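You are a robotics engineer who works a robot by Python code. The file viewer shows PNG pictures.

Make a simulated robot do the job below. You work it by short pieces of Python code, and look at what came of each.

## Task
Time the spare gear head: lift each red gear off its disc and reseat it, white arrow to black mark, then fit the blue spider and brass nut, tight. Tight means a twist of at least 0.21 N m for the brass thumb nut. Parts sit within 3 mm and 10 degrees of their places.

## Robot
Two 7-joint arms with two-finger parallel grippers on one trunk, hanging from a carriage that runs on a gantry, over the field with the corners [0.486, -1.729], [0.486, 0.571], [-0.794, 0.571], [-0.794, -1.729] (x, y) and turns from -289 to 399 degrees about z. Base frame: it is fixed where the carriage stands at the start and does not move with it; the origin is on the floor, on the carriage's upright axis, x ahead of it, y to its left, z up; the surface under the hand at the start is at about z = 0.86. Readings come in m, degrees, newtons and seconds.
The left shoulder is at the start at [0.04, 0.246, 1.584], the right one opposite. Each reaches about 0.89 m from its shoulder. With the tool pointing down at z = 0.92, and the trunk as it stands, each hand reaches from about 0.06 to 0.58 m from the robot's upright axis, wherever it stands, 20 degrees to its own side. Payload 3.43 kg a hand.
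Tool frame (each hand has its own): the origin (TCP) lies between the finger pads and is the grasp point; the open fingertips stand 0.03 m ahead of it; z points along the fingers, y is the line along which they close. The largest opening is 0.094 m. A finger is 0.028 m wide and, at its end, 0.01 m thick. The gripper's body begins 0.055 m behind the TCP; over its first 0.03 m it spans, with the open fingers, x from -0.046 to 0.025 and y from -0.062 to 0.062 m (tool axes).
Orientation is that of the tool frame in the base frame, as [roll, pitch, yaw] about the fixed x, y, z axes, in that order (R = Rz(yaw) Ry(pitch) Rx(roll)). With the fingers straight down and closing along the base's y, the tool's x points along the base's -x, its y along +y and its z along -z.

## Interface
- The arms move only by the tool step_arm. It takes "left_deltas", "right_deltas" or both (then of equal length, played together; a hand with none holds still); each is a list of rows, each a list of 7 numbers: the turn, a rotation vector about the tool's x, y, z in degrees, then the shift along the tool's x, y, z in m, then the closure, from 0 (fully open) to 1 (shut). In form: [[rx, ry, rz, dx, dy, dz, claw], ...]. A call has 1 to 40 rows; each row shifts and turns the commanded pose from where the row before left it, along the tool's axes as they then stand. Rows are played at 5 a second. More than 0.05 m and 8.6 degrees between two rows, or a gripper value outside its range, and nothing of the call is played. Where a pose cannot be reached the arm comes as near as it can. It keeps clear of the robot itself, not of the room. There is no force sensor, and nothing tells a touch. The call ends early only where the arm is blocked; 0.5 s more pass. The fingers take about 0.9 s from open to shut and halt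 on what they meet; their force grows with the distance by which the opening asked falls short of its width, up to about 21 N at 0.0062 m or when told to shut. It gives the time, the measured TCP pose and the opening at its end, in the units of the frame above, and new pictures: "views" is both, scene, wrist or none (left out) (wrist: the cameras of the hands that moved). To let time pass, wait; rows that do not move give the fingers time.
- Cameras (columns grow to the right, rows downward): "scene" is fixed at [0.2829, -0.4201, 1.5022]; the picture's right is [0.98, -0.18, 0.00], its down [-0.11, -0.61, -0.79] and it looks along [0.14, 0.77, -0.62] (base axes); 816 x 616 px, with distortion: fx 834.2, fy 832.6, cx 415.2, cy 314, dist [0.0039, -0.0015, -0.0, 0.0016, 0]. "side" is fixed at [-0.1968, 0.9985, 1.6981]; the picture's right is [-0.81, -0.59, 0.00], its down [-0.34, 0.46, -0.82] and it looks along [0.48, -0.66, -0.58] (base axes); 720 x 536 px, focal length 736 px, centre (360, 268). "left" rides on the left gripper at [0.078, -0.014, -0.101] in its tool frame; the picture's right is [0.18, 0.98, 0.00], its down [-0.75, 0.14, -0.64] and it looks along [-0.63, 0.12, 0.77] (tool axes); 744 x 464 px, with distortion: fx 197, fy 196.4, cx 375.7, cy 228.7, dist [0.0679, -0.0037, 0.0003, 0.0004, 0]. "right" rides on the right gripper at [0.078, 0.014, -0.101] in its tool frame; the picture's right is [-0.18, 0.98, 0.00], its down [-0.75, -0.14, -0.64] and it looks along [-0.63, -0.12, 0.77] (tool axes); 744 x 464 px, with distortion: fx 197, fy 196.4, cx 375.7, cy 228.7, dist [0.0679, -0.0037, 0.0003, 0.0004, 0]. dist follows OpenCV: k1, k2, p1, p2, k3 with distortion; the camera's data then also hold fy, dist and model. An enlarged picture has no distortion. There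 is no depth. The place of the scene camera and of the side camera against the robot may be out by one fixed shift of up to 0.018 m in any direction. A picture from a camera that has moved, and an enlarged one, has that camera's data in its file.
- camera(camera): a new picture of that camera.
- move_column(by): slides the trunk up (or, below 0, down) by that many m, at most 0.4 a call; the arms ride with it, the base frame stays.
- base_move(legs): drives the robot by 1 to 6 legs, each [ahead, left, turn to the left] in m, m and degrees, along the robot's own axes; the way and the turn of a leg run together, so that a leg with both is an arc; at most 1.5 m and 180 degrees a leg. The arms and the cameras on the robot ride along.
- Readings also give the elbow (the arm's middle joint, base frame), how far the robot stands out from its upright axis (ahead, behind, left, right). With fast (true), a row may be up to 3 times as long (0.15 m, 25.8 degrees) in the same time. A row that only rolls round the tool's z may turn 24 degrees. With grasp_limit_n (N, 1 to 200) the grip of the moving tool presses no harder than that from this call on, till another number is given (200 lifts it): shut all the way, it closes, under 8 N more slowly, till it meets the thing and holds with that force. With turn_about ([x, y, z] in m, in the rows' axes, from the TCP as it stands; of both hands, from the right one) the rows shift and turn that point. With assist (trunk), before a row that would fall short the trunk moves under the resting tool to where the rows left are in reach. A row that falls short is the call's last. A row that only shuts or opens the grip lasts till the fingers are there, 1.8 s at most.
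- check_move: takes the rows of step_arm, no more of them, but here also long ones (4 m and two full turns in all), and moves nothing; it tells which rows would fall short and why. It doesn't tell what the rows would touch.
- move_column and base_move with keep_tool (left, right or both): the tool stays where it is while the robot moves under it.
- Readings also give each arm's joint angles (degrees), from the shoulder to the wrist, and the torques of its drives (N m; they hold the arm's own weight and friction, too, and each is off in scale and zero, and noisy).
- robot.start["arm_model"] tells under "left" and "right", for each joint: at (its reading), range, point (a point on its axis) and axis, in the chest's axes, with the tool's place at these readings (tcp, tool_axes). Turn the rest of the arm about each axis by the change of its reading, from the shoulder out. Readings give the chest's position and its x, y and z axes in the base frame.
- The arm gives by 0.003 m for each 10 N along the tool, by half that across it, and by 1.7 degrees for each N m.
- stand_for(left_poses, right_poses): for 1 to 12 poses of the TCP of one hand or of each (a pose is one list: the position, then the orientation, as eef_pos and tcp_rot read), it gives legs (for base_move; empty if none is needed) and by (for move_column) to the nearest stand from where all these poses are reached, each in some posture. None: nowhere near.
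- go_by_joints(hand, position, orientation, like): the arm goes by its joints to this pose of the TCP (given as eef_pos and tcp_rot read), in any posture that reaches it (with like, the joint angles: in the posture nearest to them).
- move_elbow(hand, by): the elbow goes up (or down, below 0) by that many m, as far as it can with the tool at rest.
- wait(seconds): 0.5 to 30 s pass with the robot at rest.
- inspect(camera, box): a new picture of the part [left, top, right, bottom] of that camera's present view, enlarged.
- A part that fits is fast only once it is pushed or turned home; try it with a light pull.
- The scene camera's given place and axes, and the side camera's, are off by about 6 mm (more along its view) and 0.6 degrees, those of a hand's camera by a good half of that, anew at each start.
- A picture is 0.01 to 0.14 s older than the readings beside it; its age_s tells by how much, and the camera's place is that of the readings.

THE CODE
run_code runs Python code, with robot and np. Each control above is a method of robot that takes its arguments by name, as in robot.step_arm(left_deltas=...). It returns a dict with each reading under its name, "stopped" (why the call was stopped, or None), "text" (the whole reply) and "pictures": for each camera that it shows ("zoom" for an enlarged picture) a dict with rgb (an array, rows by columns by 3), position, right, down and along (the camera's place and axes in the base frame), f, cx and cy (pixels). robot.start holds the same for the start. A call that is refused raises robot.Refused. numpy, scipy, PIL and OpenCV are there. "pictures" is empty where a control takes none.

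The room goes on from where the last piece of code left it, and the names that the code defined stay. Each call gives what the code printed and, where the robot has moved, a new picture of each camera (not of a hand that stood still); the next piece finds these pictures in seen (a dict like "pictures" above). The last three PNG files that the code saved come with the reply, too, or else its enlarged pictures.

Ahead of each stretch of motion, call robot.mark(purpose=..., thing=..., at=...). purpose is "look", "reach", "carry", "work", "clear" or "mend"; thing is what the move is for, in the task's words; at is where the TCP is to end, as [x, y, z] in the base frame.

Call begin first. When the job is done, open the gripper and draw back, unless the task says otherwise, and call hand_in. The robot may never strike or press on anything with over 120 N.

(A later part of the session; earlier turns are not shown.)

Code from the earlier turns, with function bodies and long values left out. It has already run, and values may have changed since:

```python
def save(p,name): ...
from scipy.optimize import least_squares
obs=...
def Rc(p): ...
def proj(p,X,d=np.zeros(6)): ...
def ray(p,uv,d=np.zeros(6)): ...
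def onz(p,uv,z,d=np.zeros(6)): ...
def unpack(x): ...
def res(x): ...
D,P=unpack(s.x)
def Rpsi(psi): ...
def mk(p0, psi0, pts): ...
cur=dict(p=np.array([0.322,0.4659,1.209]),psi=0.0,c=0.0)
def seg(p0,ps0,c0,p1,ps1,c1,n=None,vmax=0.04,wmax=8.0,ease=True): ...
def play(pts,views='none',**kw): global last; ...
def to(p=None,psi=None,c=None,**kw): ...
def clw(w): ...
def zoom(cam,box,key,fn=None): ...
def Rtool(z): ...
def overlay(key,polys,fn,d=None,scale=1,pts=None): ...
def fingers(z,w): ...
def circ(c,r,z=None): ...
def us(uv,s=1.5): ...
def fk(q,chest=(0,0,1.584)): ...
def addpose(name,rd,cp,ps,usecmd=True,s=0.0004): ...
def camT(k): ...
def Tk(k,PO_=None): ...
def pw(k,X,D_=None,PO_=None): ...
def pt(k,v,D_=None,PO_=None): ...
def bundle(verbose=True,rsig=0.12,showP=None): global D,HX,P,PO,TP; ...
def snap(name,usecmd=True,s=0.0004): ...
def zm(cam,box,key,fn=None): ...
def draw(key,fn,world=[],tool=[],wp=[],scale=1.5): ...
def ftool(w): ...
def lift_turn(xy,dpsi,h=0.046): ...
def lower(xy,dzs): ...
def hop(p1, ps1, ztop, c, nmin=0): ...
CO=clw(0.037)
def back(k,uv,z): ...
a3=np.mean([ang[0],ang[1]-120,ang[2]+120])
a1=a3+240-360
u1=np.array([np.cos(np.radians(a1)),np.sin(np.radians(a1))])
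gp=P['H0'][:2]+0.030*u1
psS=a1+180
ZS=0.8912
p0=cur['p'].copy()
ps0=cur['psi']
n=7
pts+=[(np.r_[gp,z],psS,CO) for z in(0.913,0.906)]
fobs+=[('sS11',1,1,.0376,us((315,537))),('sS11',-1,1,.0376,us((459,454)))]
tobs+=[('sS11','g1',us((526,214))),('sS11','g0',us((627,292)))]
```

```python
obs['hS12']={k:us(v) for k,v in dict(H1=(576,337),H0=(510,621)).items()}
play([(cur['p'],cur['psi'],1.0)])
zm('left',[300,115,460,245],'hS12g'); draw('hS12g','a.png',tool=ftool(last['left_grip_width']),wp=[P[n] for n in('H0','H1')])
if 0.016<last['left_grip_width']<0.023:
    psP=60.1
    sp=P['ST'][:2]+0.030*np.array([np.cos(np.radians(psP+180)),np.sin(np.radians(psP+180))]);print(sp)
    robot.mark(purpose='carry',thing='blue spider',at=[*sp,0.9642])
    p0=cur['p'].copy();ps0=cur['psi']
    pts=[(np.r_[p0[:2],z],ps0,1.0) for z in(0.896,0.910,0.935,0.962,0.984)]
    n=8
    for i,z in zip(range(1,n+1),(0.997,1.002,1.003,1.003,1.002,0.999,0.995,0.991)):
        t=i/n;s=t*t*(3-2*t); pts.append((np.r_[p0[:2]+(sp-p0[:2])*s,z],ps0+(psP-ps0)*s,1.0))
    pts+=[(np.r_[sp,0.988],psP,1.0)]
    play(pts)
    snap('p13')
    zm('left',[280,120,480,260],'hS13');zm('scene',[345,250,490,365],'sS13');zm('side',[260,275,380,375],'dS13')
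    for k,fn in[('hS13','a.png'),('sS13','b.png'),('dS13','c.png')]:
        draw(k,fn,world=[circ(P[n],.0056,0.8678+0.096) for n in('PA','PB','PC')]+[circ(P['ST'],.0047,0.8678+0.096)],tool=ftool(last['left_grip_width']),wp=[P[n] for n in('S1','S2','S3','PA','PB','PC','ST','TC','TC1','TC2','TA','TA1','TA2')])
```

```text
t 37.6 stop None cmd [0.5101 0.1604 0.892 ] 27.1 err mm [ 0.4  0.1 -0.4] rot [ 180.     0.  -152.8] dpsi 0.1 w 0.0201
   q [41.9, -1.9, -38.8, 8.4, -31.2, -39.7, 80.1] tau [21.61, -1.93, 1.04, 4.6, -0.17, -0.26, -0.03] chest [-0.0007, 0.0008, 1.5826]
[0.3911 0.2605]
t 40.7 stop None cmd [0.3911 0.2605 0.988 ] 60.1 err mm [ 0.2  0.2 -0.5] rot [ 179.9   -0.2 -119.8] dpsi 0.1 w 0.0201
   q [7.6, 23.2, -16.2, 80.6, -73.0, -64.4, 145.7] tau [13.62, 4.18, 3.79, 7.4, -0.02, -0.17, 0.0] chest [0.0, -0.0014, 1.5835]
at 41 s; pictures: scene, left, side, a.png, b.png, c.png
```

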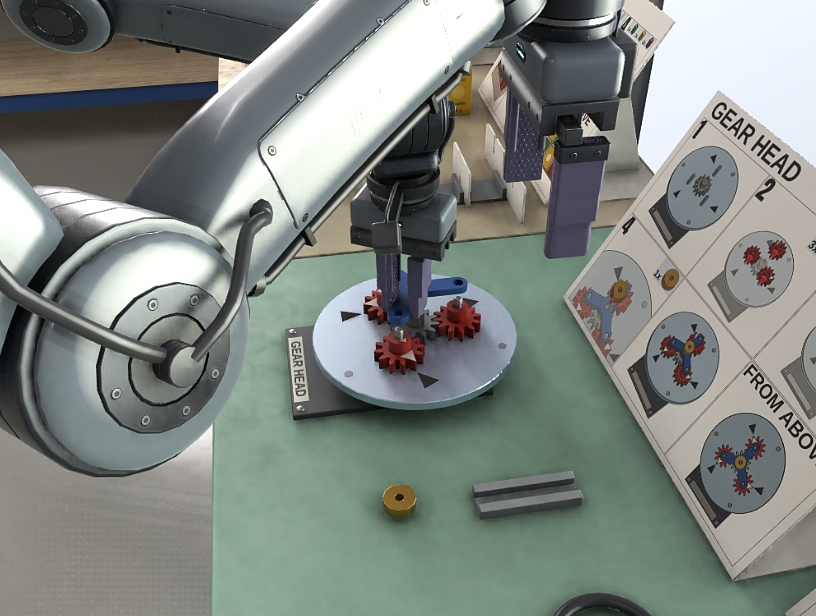

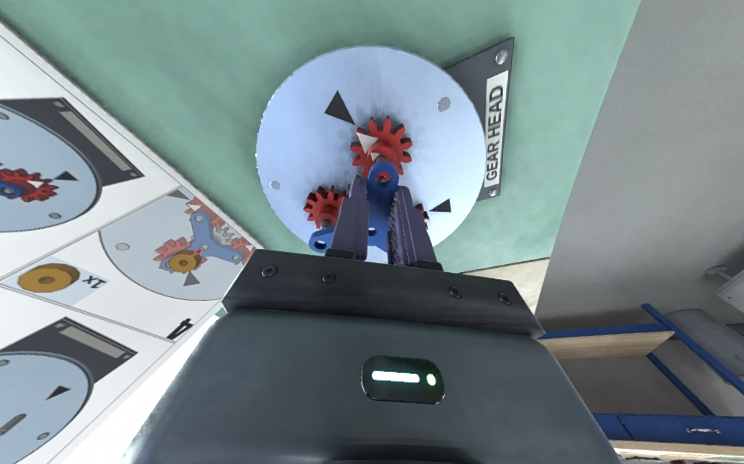

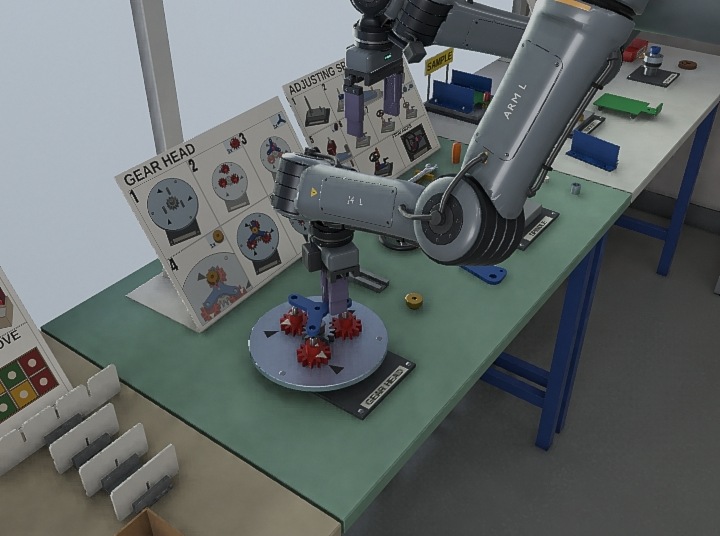

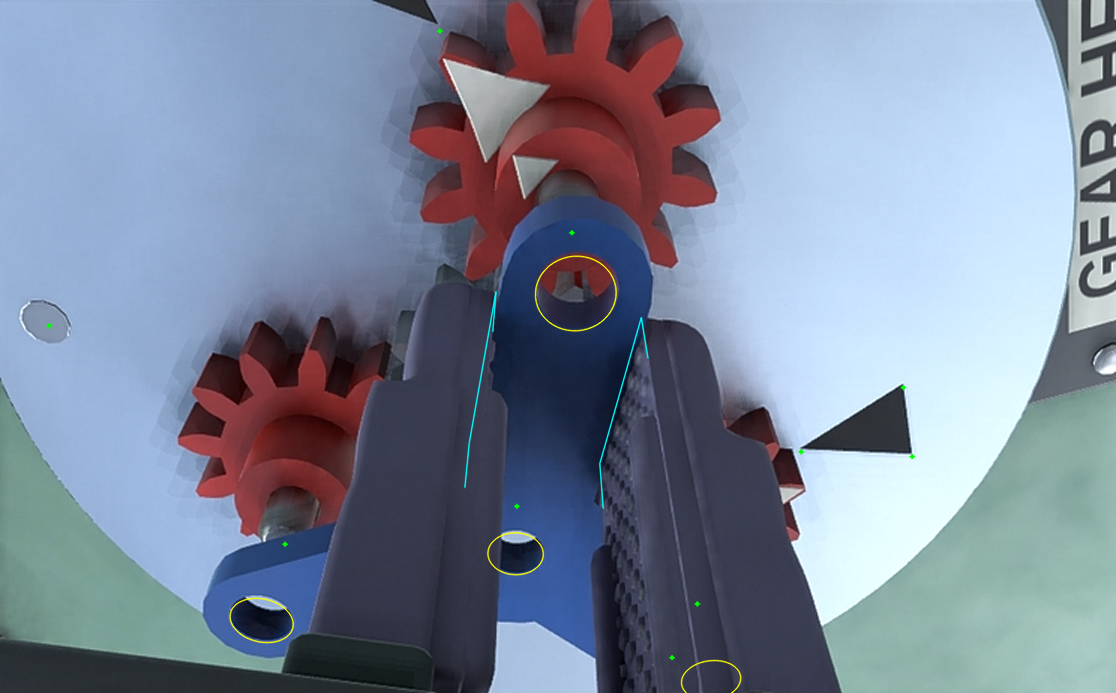

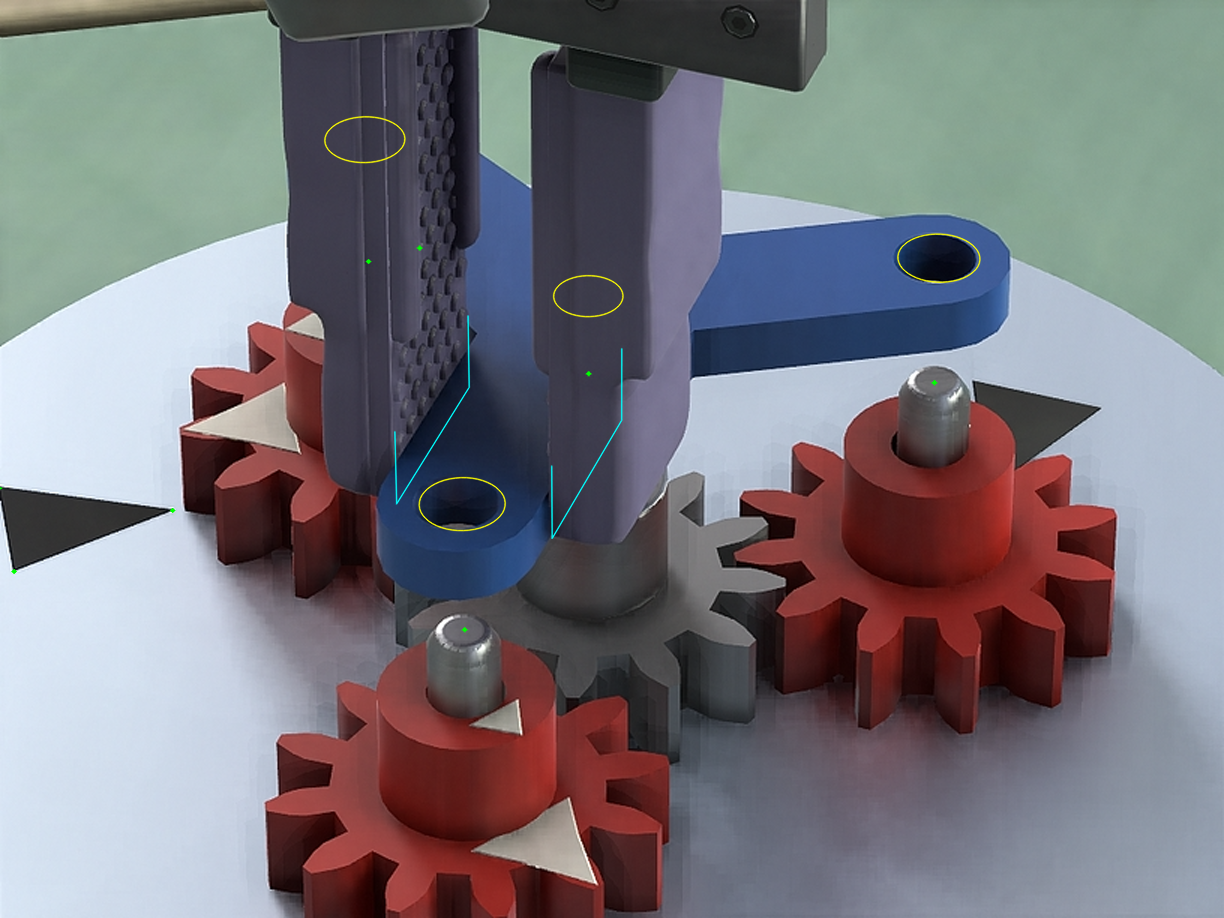

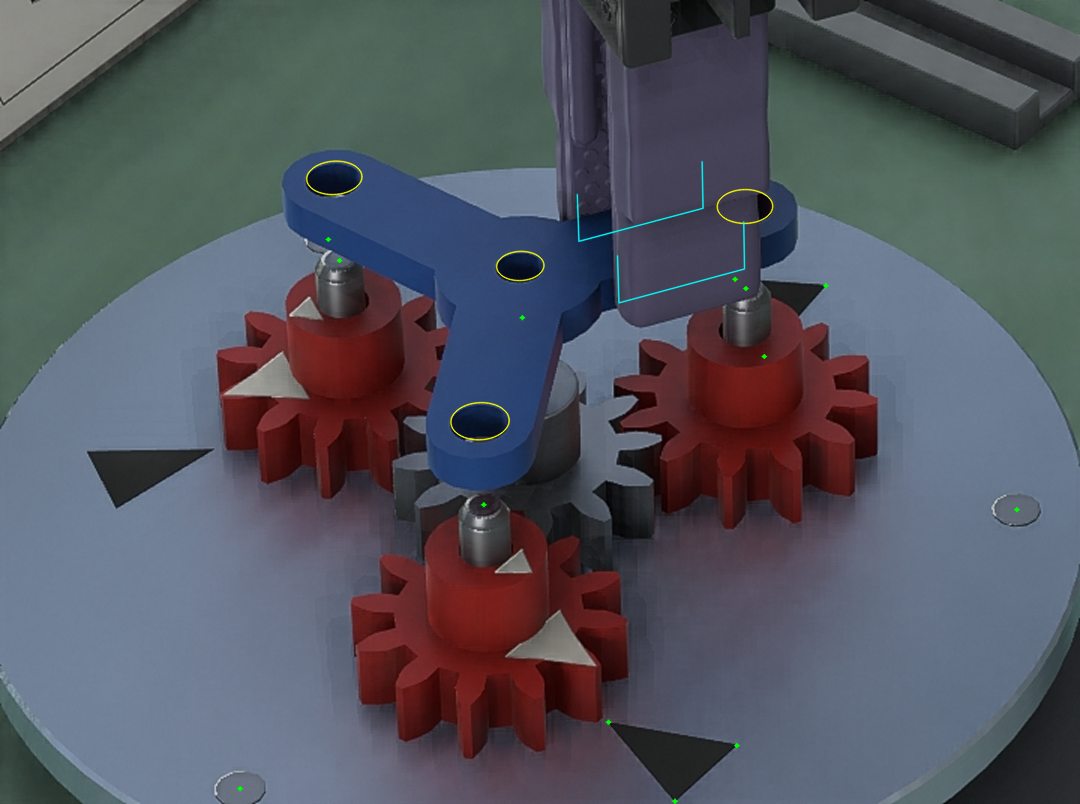

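```python
xy=sp+[0.0001,0.0]
robot.mark(purpose='carry',thing='blue spider',at=[*xy,0.9645])
play([(np.r_[xy,z],psP,1.0) for z in(0.985,0.9815,0.978,0.975,0.972,0.9685,0.966,0.9645)])
snap('p14')
zm('left',[280,120,480,260],'hS14');zm('scene',[345,250,490,365],'sS14');zm('side',[260,275,380,375],'dS14')
for k,fn in[('hS14','a.png'),('sS14','b.png'),('dS14','c.png')]:
    draw(k,fn,world=[circ(P[n],.0056,0.940) for n in('PA','PB','PC')]+[circ(P['ST'],.0047,0.940)],tool=ftool(last['left_grip_width']),wp=[P[n] for n in('S1','S2','S3','PA','PB','PC','ST','TC','TC1','TC2','TA','TA1','TA2')])
```

```text
t 42.5 stop None cmd [0.3912 0.2605 0.9645] 60.1 err mm [-0.3  1.   0.2] rot [ 179.9   -0.1 -119.9] dpsi 0.0 w 0.0201
   q [7.7, 24.0, -19.6, 77.5, -64.7, -61.9, 139.9] tau [12.68, 3.92, 3.61, 7.09, -0.02, -0.18, -0.01] chest [0.0, -0.0013, 1.5835]
at 43 s; pictures: scene, left, side, a.png, b.png, c.png
```

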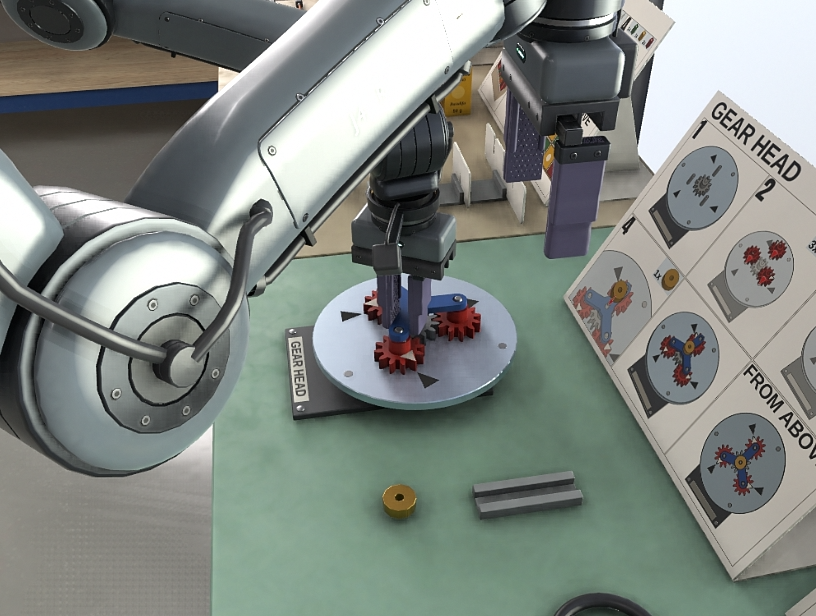

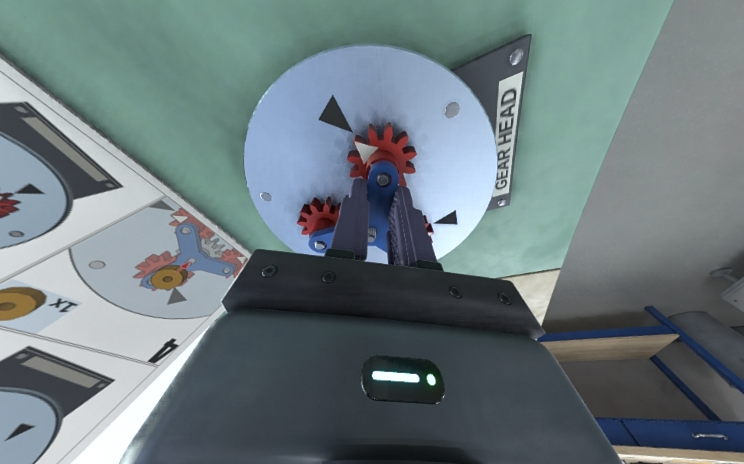

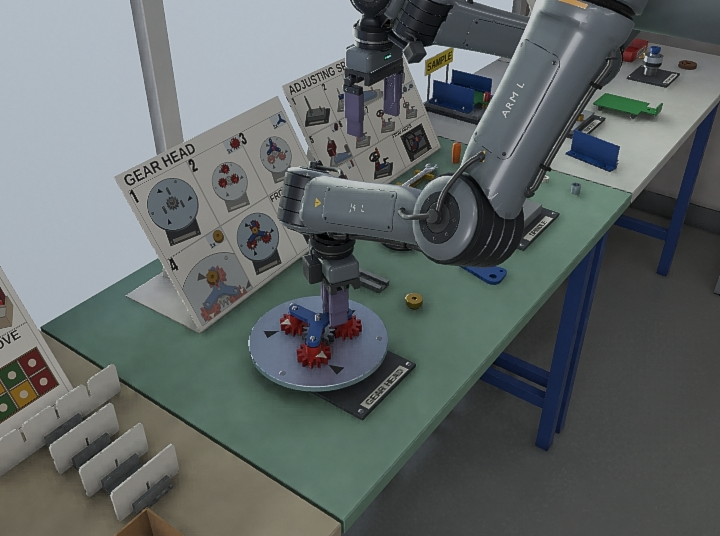

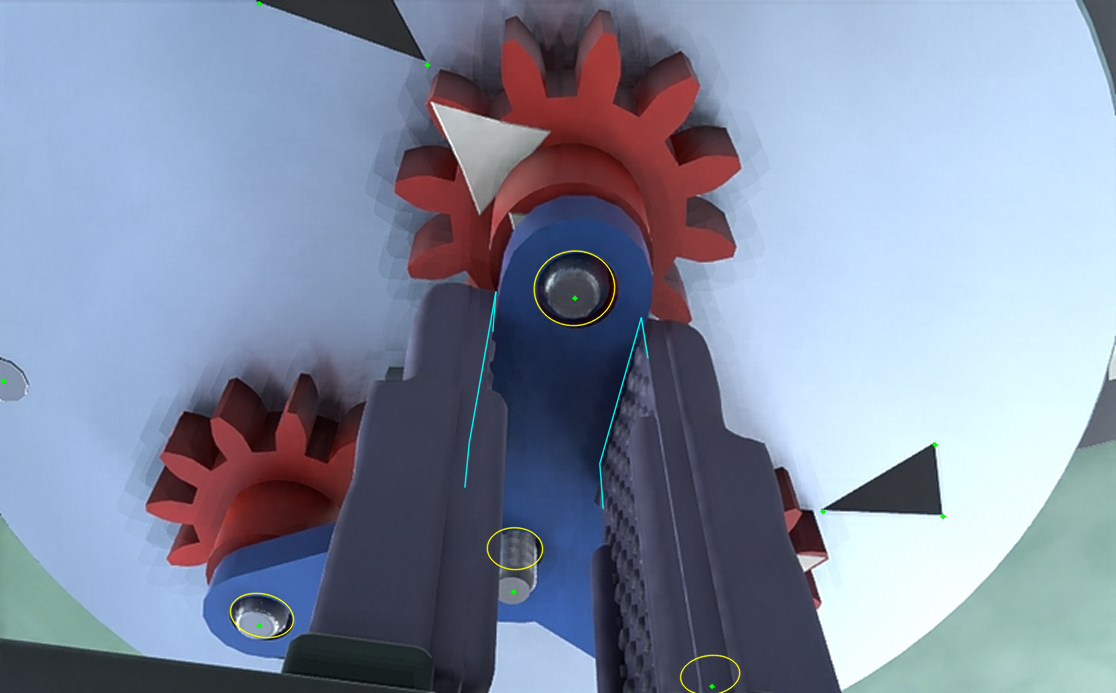

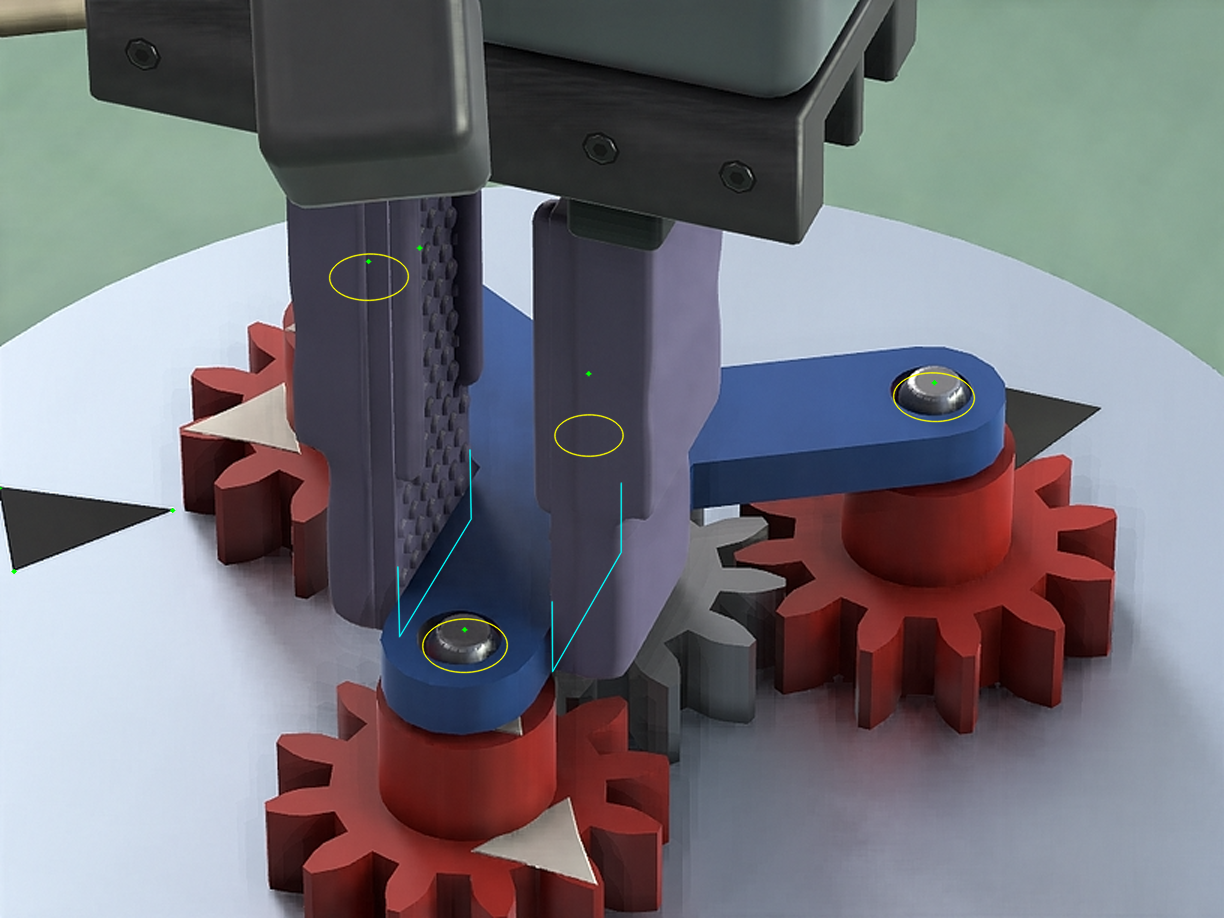

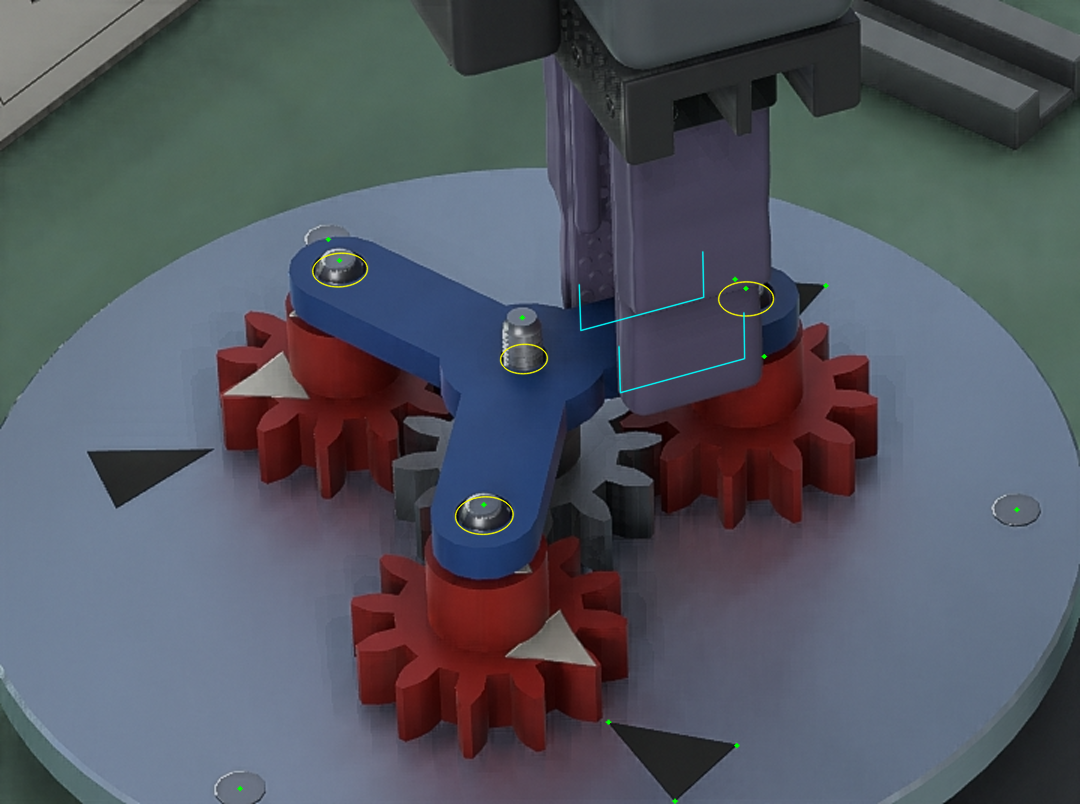

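```python
def zon(k,uv,xy):
    f=lambda z: pw(k,np.r_[xy,z[0]])-uv
    s=least_squares(f,[.93]);return s.x[0],s.fun
print('sun hub top',zon('sG11',us((593,340.5)),P['ST'][:2]))
print('spider top B',zon('sS14',us((932,393)),P['PB'][:2]),'C',zon('sS14',us((461,639)),P['PC'][:2]))
print('spider bottom on bench',zon('sp',(428,397),back('sp',(428,366),.8678)[:2]))
cs=[(409,205),(459,215),(494,245),(505,286),(490,326),(452,353),(399,363),(349,350),(313,319),(304,280),(322,241),(360,214)]
C=np.array([back('nut',c,P['N'][2]) for c in cs]);cN=C.mean(0);print(cN,P['N'])
an=np.degrees(np.arctan2(*(C-cN)[:,1::-1].T));print(an,an%30,np.linalg.norm(C-cN,axis=1))
print('head bottom',zon('nut',(402,412),C[6][:2]))
```

```text
sun hub top (np.float64(0.9322491094674416), array([-0.5163,  0.0025]))
spider top B (np.float64(0.9406075400255361), array([1.0794, 0.038 ])) C (np.float64(0.9410524532624833), array([ 2.2635, -0.0451]))
spider bottom on bench (np.float64(0.8600310225247527), array([-4.5281, -0.6761]))
[0.354  0.0755 0.8778] [0.354  0.0754 0.8778]
[  78.2645   48.0414   17.9612  -12.7828  -42.7914  -71.516  -102.3969 -132.5761 -163.2425  168.0051  137.6569  107.8437] [18.2645 18.0414 17.9612 17.2172 17.2086 18.484  17.6031 17.4239 16.7575 18.0051 17.6569 17.8437] [0.0156 0.016  0.0159 0.0157 0.0159 0.0157 0.0157 0.0157 0.0159 0.0158 0.0156 0.0156]
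head bottom (np.float64(0.8659213806114591), array([-1.7914,  0.0441]))
at 43 s; pictures: none, as the robot has not moved
```

```python
CN_=clw(0.045); pN=np.array([0.354,0.0755]); ZN=0.895
for ps in(62.7,32.7):
    t=[([*cur['p'][:2],0.99],60,.6),([*pN,.93],ps,.6),([*pN,ZN],ps,.6),([*pN,.93],ps,.6),([.38,.17,1.0],ps,.6),([.406,.2865,.99],62.7,.6)]
    print(ps,robot.check_move(left_deltas=mk(cur['p'],cur['psi'],t))['text'])
psN=32.7
play([(np.r_[xy,0.9636],psP,1.0)])
robot.mark(purpose='clear',thing='blue spider',at=[*xy,0.99])
play([(cur['p'],cur['psi'],CN_)])
robot.mark(purpose='reach',thing='brass nut',at=[*pN,ZN])
p0=cur['p'].copy();ps0=cur['psi']
pts=[(np.r_[p0[:2],z],ps0,CN_) for z in(0.970,0.984)]
n=8
for i,z in zip(range(1,n+1),(0.993,0.996,0.994,0.986,0.973,0.956,0.938,0.922)):
    t=i/n;s=t*t*(3-2*t); pts.append((np.r_[p0[:2]+(pN-p0[:2])*s,z],ps0+(psN-ps0)*s,CN_))
pts+=[(np.r_[pN,z],psN,CN_) for z in(0.908,0.899,ZN)]
play(pts)
snap('p15')
zm('left',[310,130,450,240],'hN15');zm('scene',[335,440,470,545],'sN15');zm('scene',[345,255,495,385],'sG15')
for k,fn in[('hN15','a.png'),('sN15','b.png')]:
    draw(k,fn,world=[circ(P['N'],.0045)],tool=ftool(last['left_grip_width'])+[circ([0,0,ZN-.8778],.0158)],wp=[P['N']])
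draw('sG15','c.png',world=[circ(P[n],.0056,0.940) for n in('PA','PB','PC')]+[circ(P['ST'],.0047,0.940)])
```

```text
62.7 every row is in reach
32.7 every row is in reach
t 43.0 stop None cmd [0.3912 0.2605 0.9636] 60.1 err mm [-0.2  0.8  0.7] rot [-180.     0.2 -119.8] dpsi 0.1 w 0.0201
   q [7.7, 24.0, -19.8, 77.6, -64.2, -62.0, 139.8] tau [11.92, 2.77, 2.83, 6.37, 0.01, -0.01, 0.03] chest [0.0, -0.0012, 1.5836]
t 44.0 stop None cmd [0.3912 0.2605 0.9636] 60.1 err mm [ 0.1 -0.4 -0.5] rot [-180.     0.2 -119.8] dpsi 0.1 w 0.0452
   q [7.7, 24.0, -20.1, 77.4, -63.7, -61.9, 139.5] tau [13.31, 4.31, 3.99, 6.61, -0.2, -0.15, 0.04] chest [0.0, -0.0013, 1.5835]
t 47.1 stop None cmd [0.354  0.0755 0.895 ] 32.7 err mm [ 0.4 -0.5  0.4] rot [ 179.8    0.1 -147.3] dpsi 0.0 w 0.0452
   q [17.4, 12.4, -53.5, 63.4, -41.7, -57.1, 120.8] tau [13.53, -1.95, 2.89, 6.82, -0.09, -0.27, 0.03] chest [0.0, -0.0013, 1.5833]
at 47 s; pictures: scene, left, side, a.png, b.png, c.png
```

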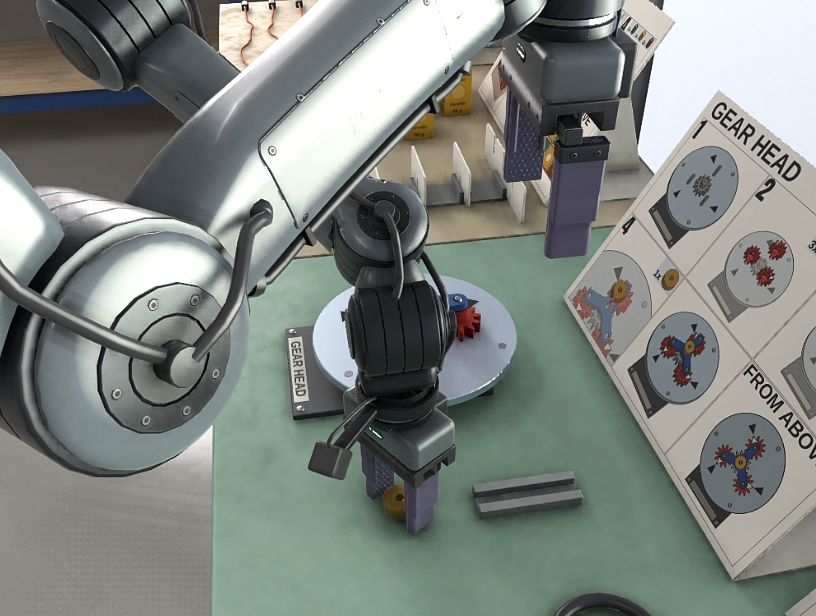

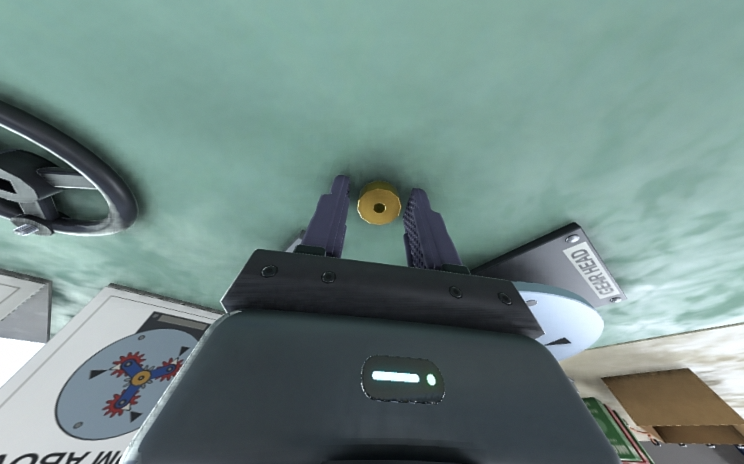

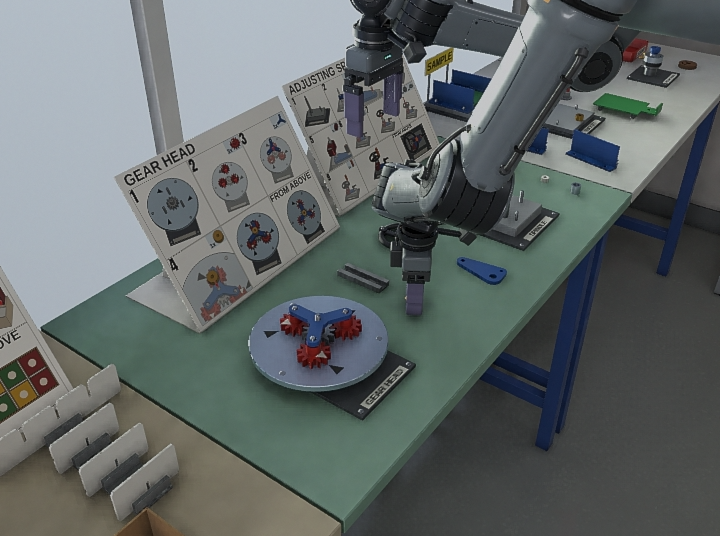

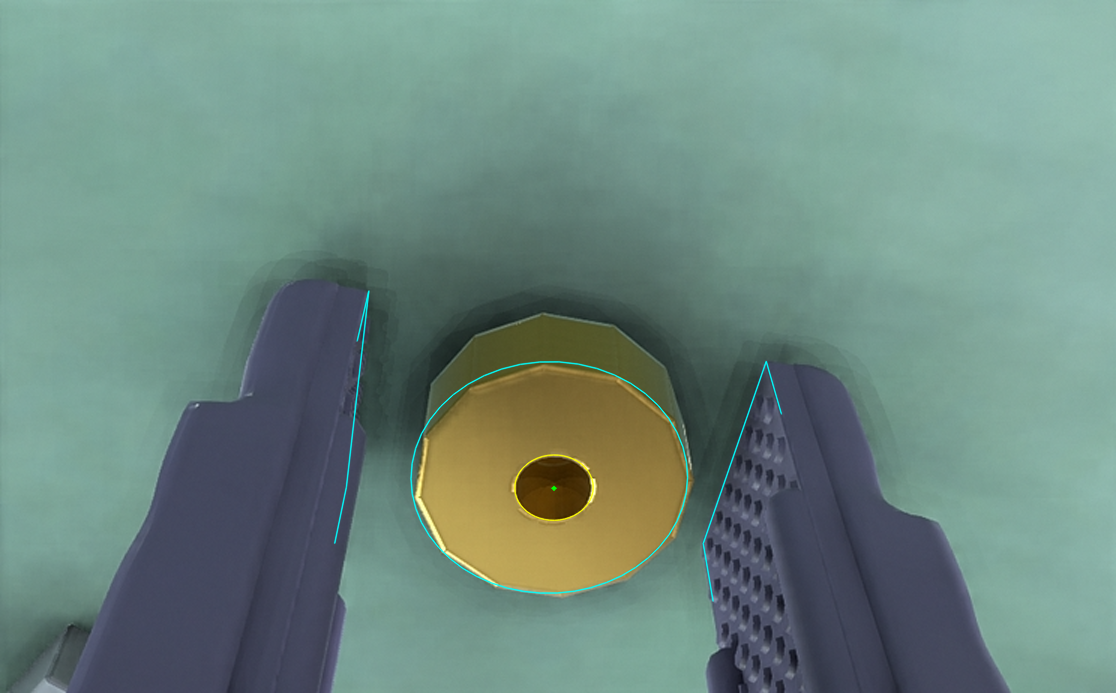

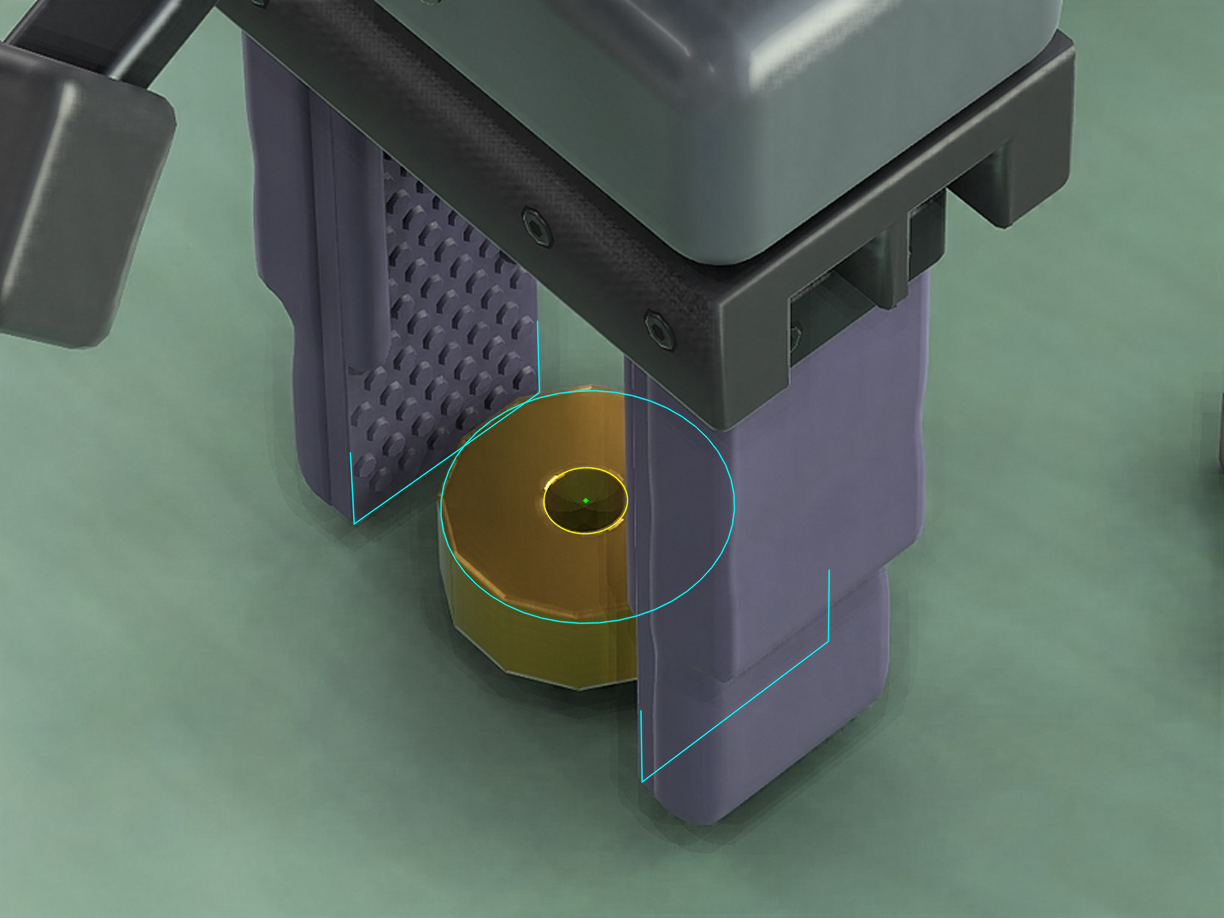

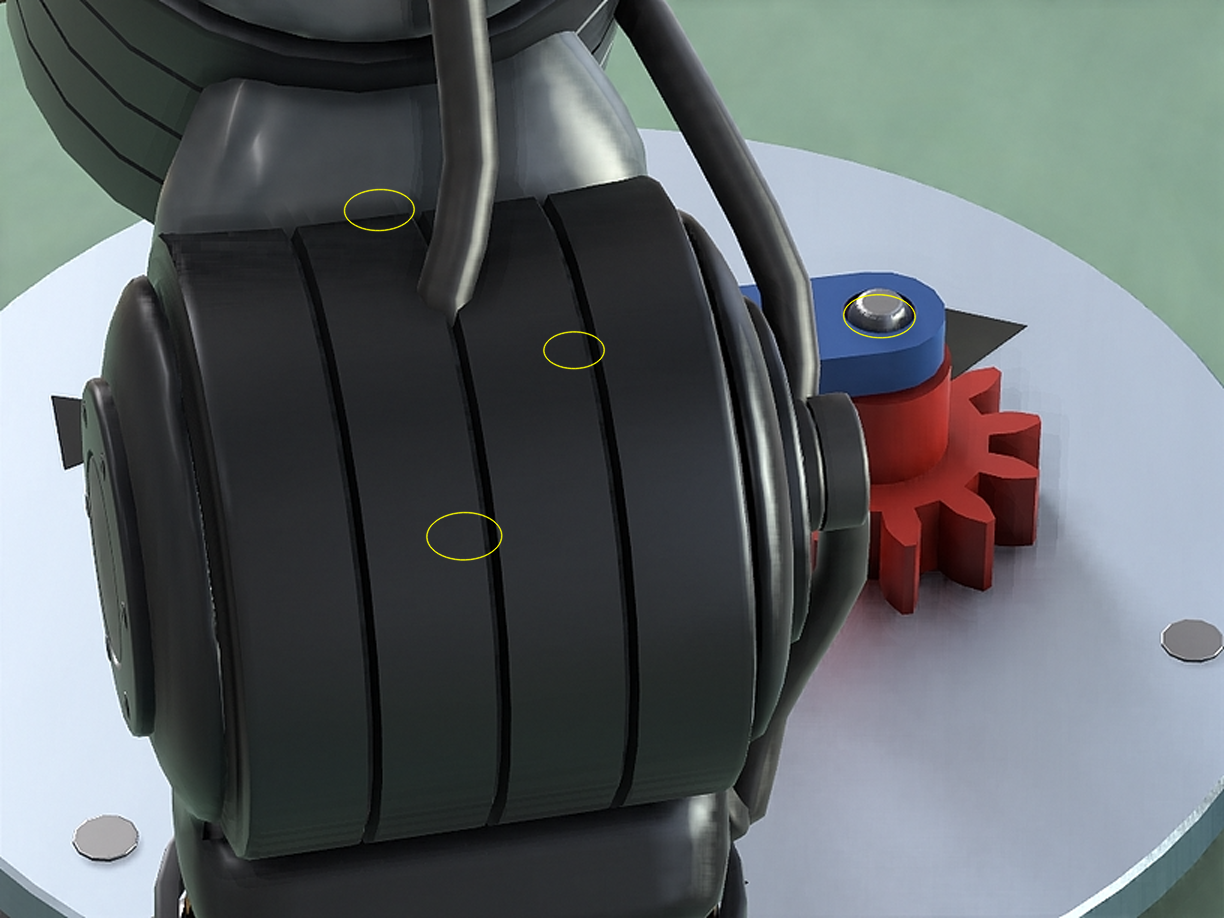

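```python
play([(cur['p'],cur['psi'],1.0)])
if 0.026<last['left_grip_width']<0.033:
    sN=P['ST'][:2].copy(); psT=62.7
    robot.mark(purpose='carry',thing='brass nut',at=[*sN,0.982])
    p0=cur['p'].copy();ps0=cur['psi']
    pts=[(np.r_[p0[:2],z],ps0,1.0) for z in(0.900,0.915)]
    n=9
    for i,z in zip(range(1,n+1),(0.938,0.963,0.985,0.999,1.004,1.004,1.002,0.998,0.993)):
        t=i/n;s=t*t*(3-2*t); pts.append((np.r_[p0[:2]+(sN-p0[:2])*s,z],ps0+(psT-ps0)*s,1.0))
    pts+=[(np.r_[sN,0.9895],psT,1.0)]
    play(pts)
    snap('p16')
    zm('left',[300,120,460,240],'hN16');zm('scene',[350,245,486,347],'sN16');zm('side',[260,275,380,375],'dN16')
    for k,fn in[('hN16','a.png'),('sN16','b.png'),('dN16','c.png')]:
        draw(k,fn,world=[circ(P['ST'],.0045,0.8778+0.0945),circ(P['ST'],.0158,0.8778+0.0945),circ(P['ST'],.0158,0.8659+0.0945)],tool=ftool(last['left_grip_width']),wp=[P[n] for n in('S1','S2','S3','PA','PB','PC','ST','TC','TC1','TC2','TA','TA1','TA2')])
```

```text
t 47.8 stop None cmd [0.354  0.0755 0.895 ] 32.7 err mm [ 0.4 -0.3  0.4] rot [ 179.8    0.1 -147.3] dpsi 0.0 w 0.0307
   q [17.4, 12.4, -53.5, 63.4, -41.7, -57.1, 120.8] tau [13.42, -3.09, 3.42, 6.12, -0.18, -0.22, 0.04] chest [0.0, -0.0013, 1.5834]
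t 50.5 stop None cmd [0.406  0.2865 0.9895] 62.7 err mm [-2.6  0.2 -1.2] rot [ 179.7    0.  -117.2] dpsi 0.1 w 0.0305
   q [4.3, 14.3, 0.7, 79.0, -67.1, -74.7, 127.2] tau [12.9, 3.77, 2.17, 8.3, -0.11, -0.08, 0.0] chest [0.0, -0.0013, 1.584]
at 51 s; pictures: scene, left, side, a.png, b.png, c.png
```

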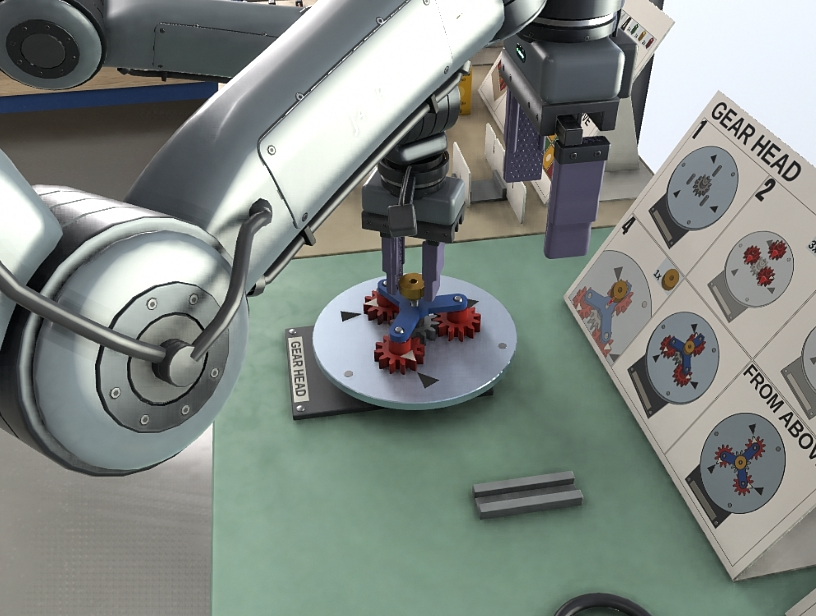

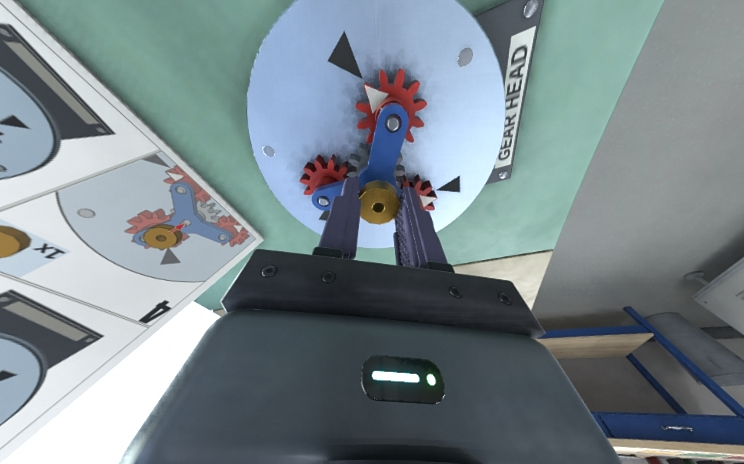

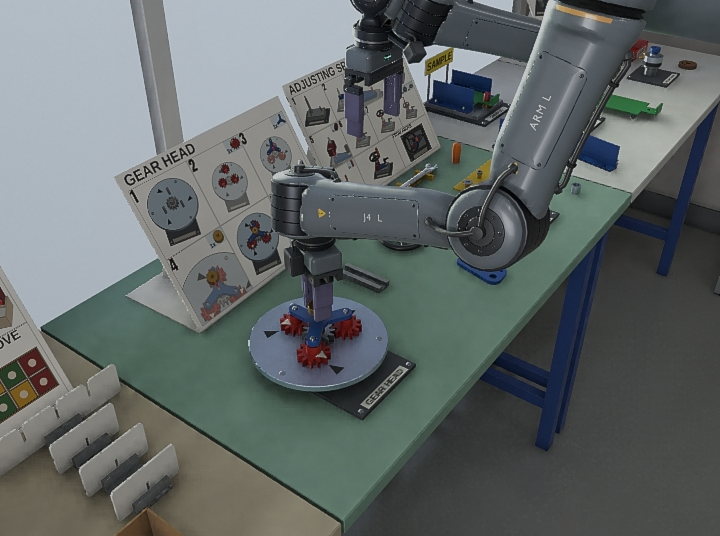

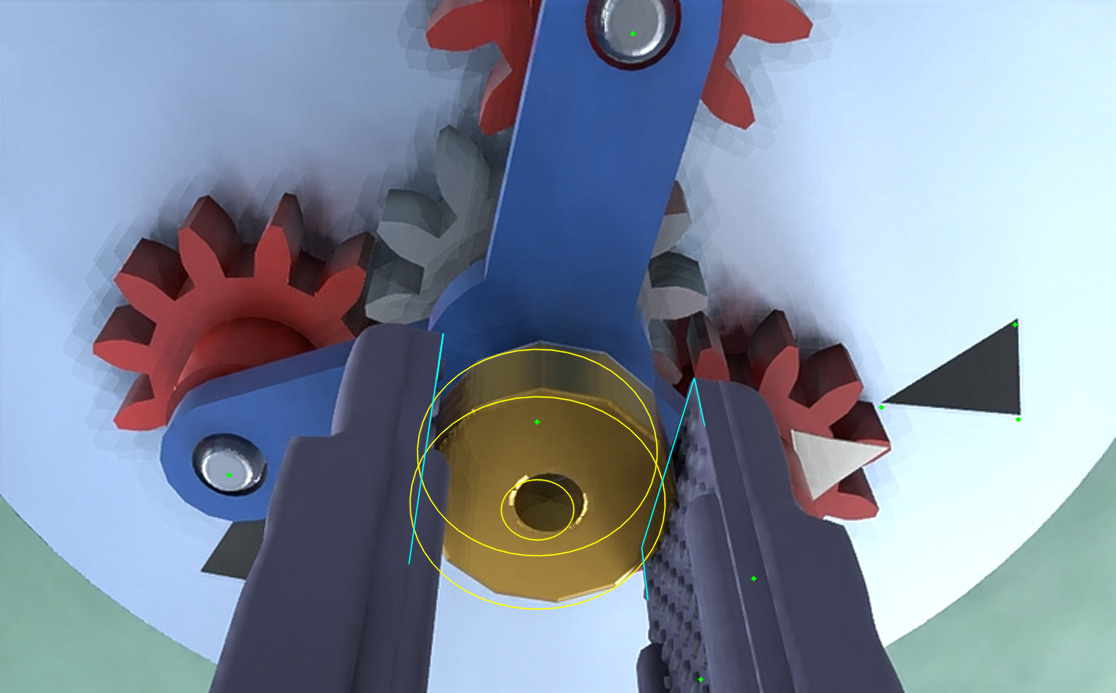

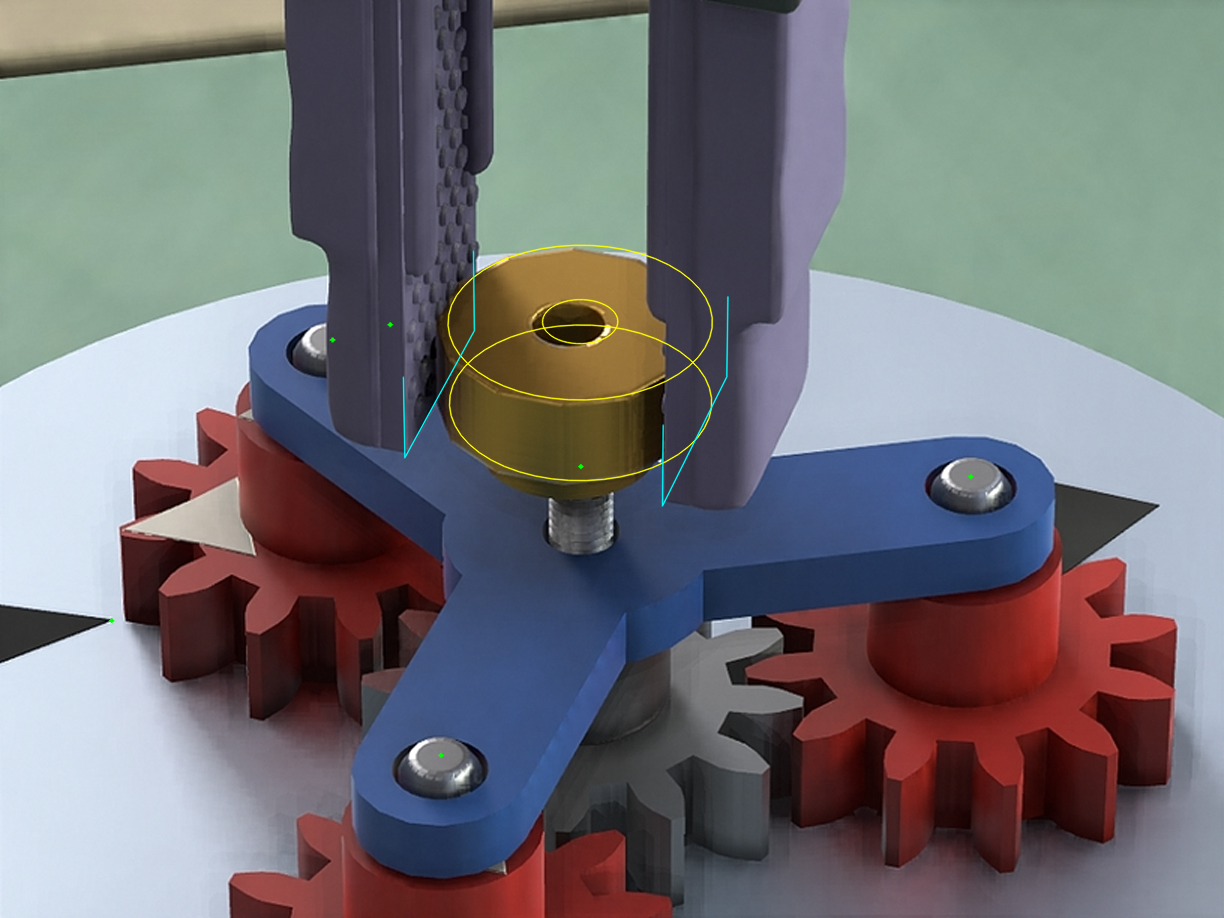

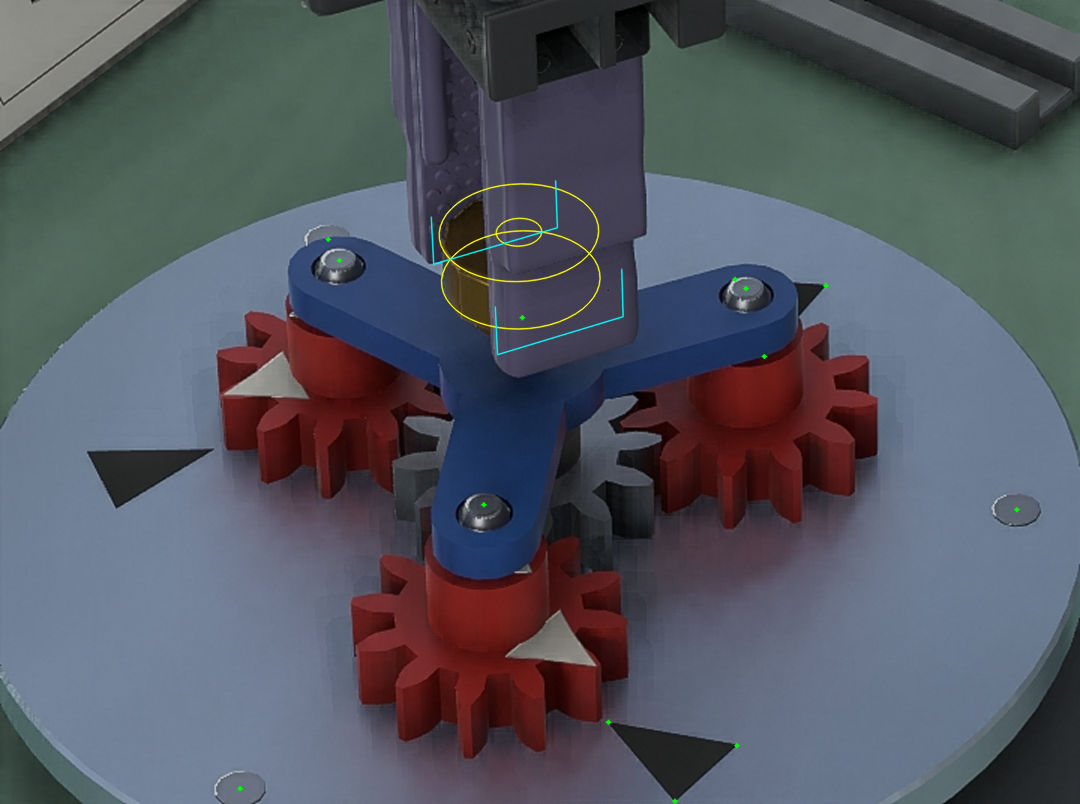

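```python
xy=sN+[0.0007,-0.0002]
robot.mark(purpose='carry',thing='brass nut',at=[*xy,0.9815])
play([(np.r_[xy,z],psT,1.0) for z in(0.988,0.986,0.984,0.9825,0.9815)])
def nutlook(tag,third=True):
    snap(tag)
    zm('left',[300,120,460,240],'h'+tag);zm('scene',[350,245,486,347],'s'+tag);zm('side',[260,275,380,375],'d'+tag)
    zt=cur['p'][2]-0.0172
    for k,fn in[('h'+tag,'a.png'),('s'+tag,'b.png'),('d'+tag,'c.png')][:3 if third else 2]:
        draw(k,fn,world=[circ(P['ST'],.0045,zt),circ(P['ST'],.0158,zt)],tool=ftool(last['left_grip_width']),wp=[P[n] for n in('PA','PB','PC','TC','TC1','TC2','TA','TA1','TA2')])
nutlook('p17')
```

```text
t 51.7 stop None cmd [0.4067 0.2863 0.9815] 62.7 err mm [-0.1 -0.5 -1. ] rot [ 179.8    0.  -117.3] dpsi 0.0 w 0.0305
   q [4.5, 15.3, -1.3, 77.9, -64.1, -72.9, 125.9] tau [12.67, 3.55, 2.48, 6.38, -0.1, -0.38, 0.08] chest [0.0007, -0.0003, 1.5837]
at 52 s; pictures: scene, left, side, a.png, b.png, c.png
```

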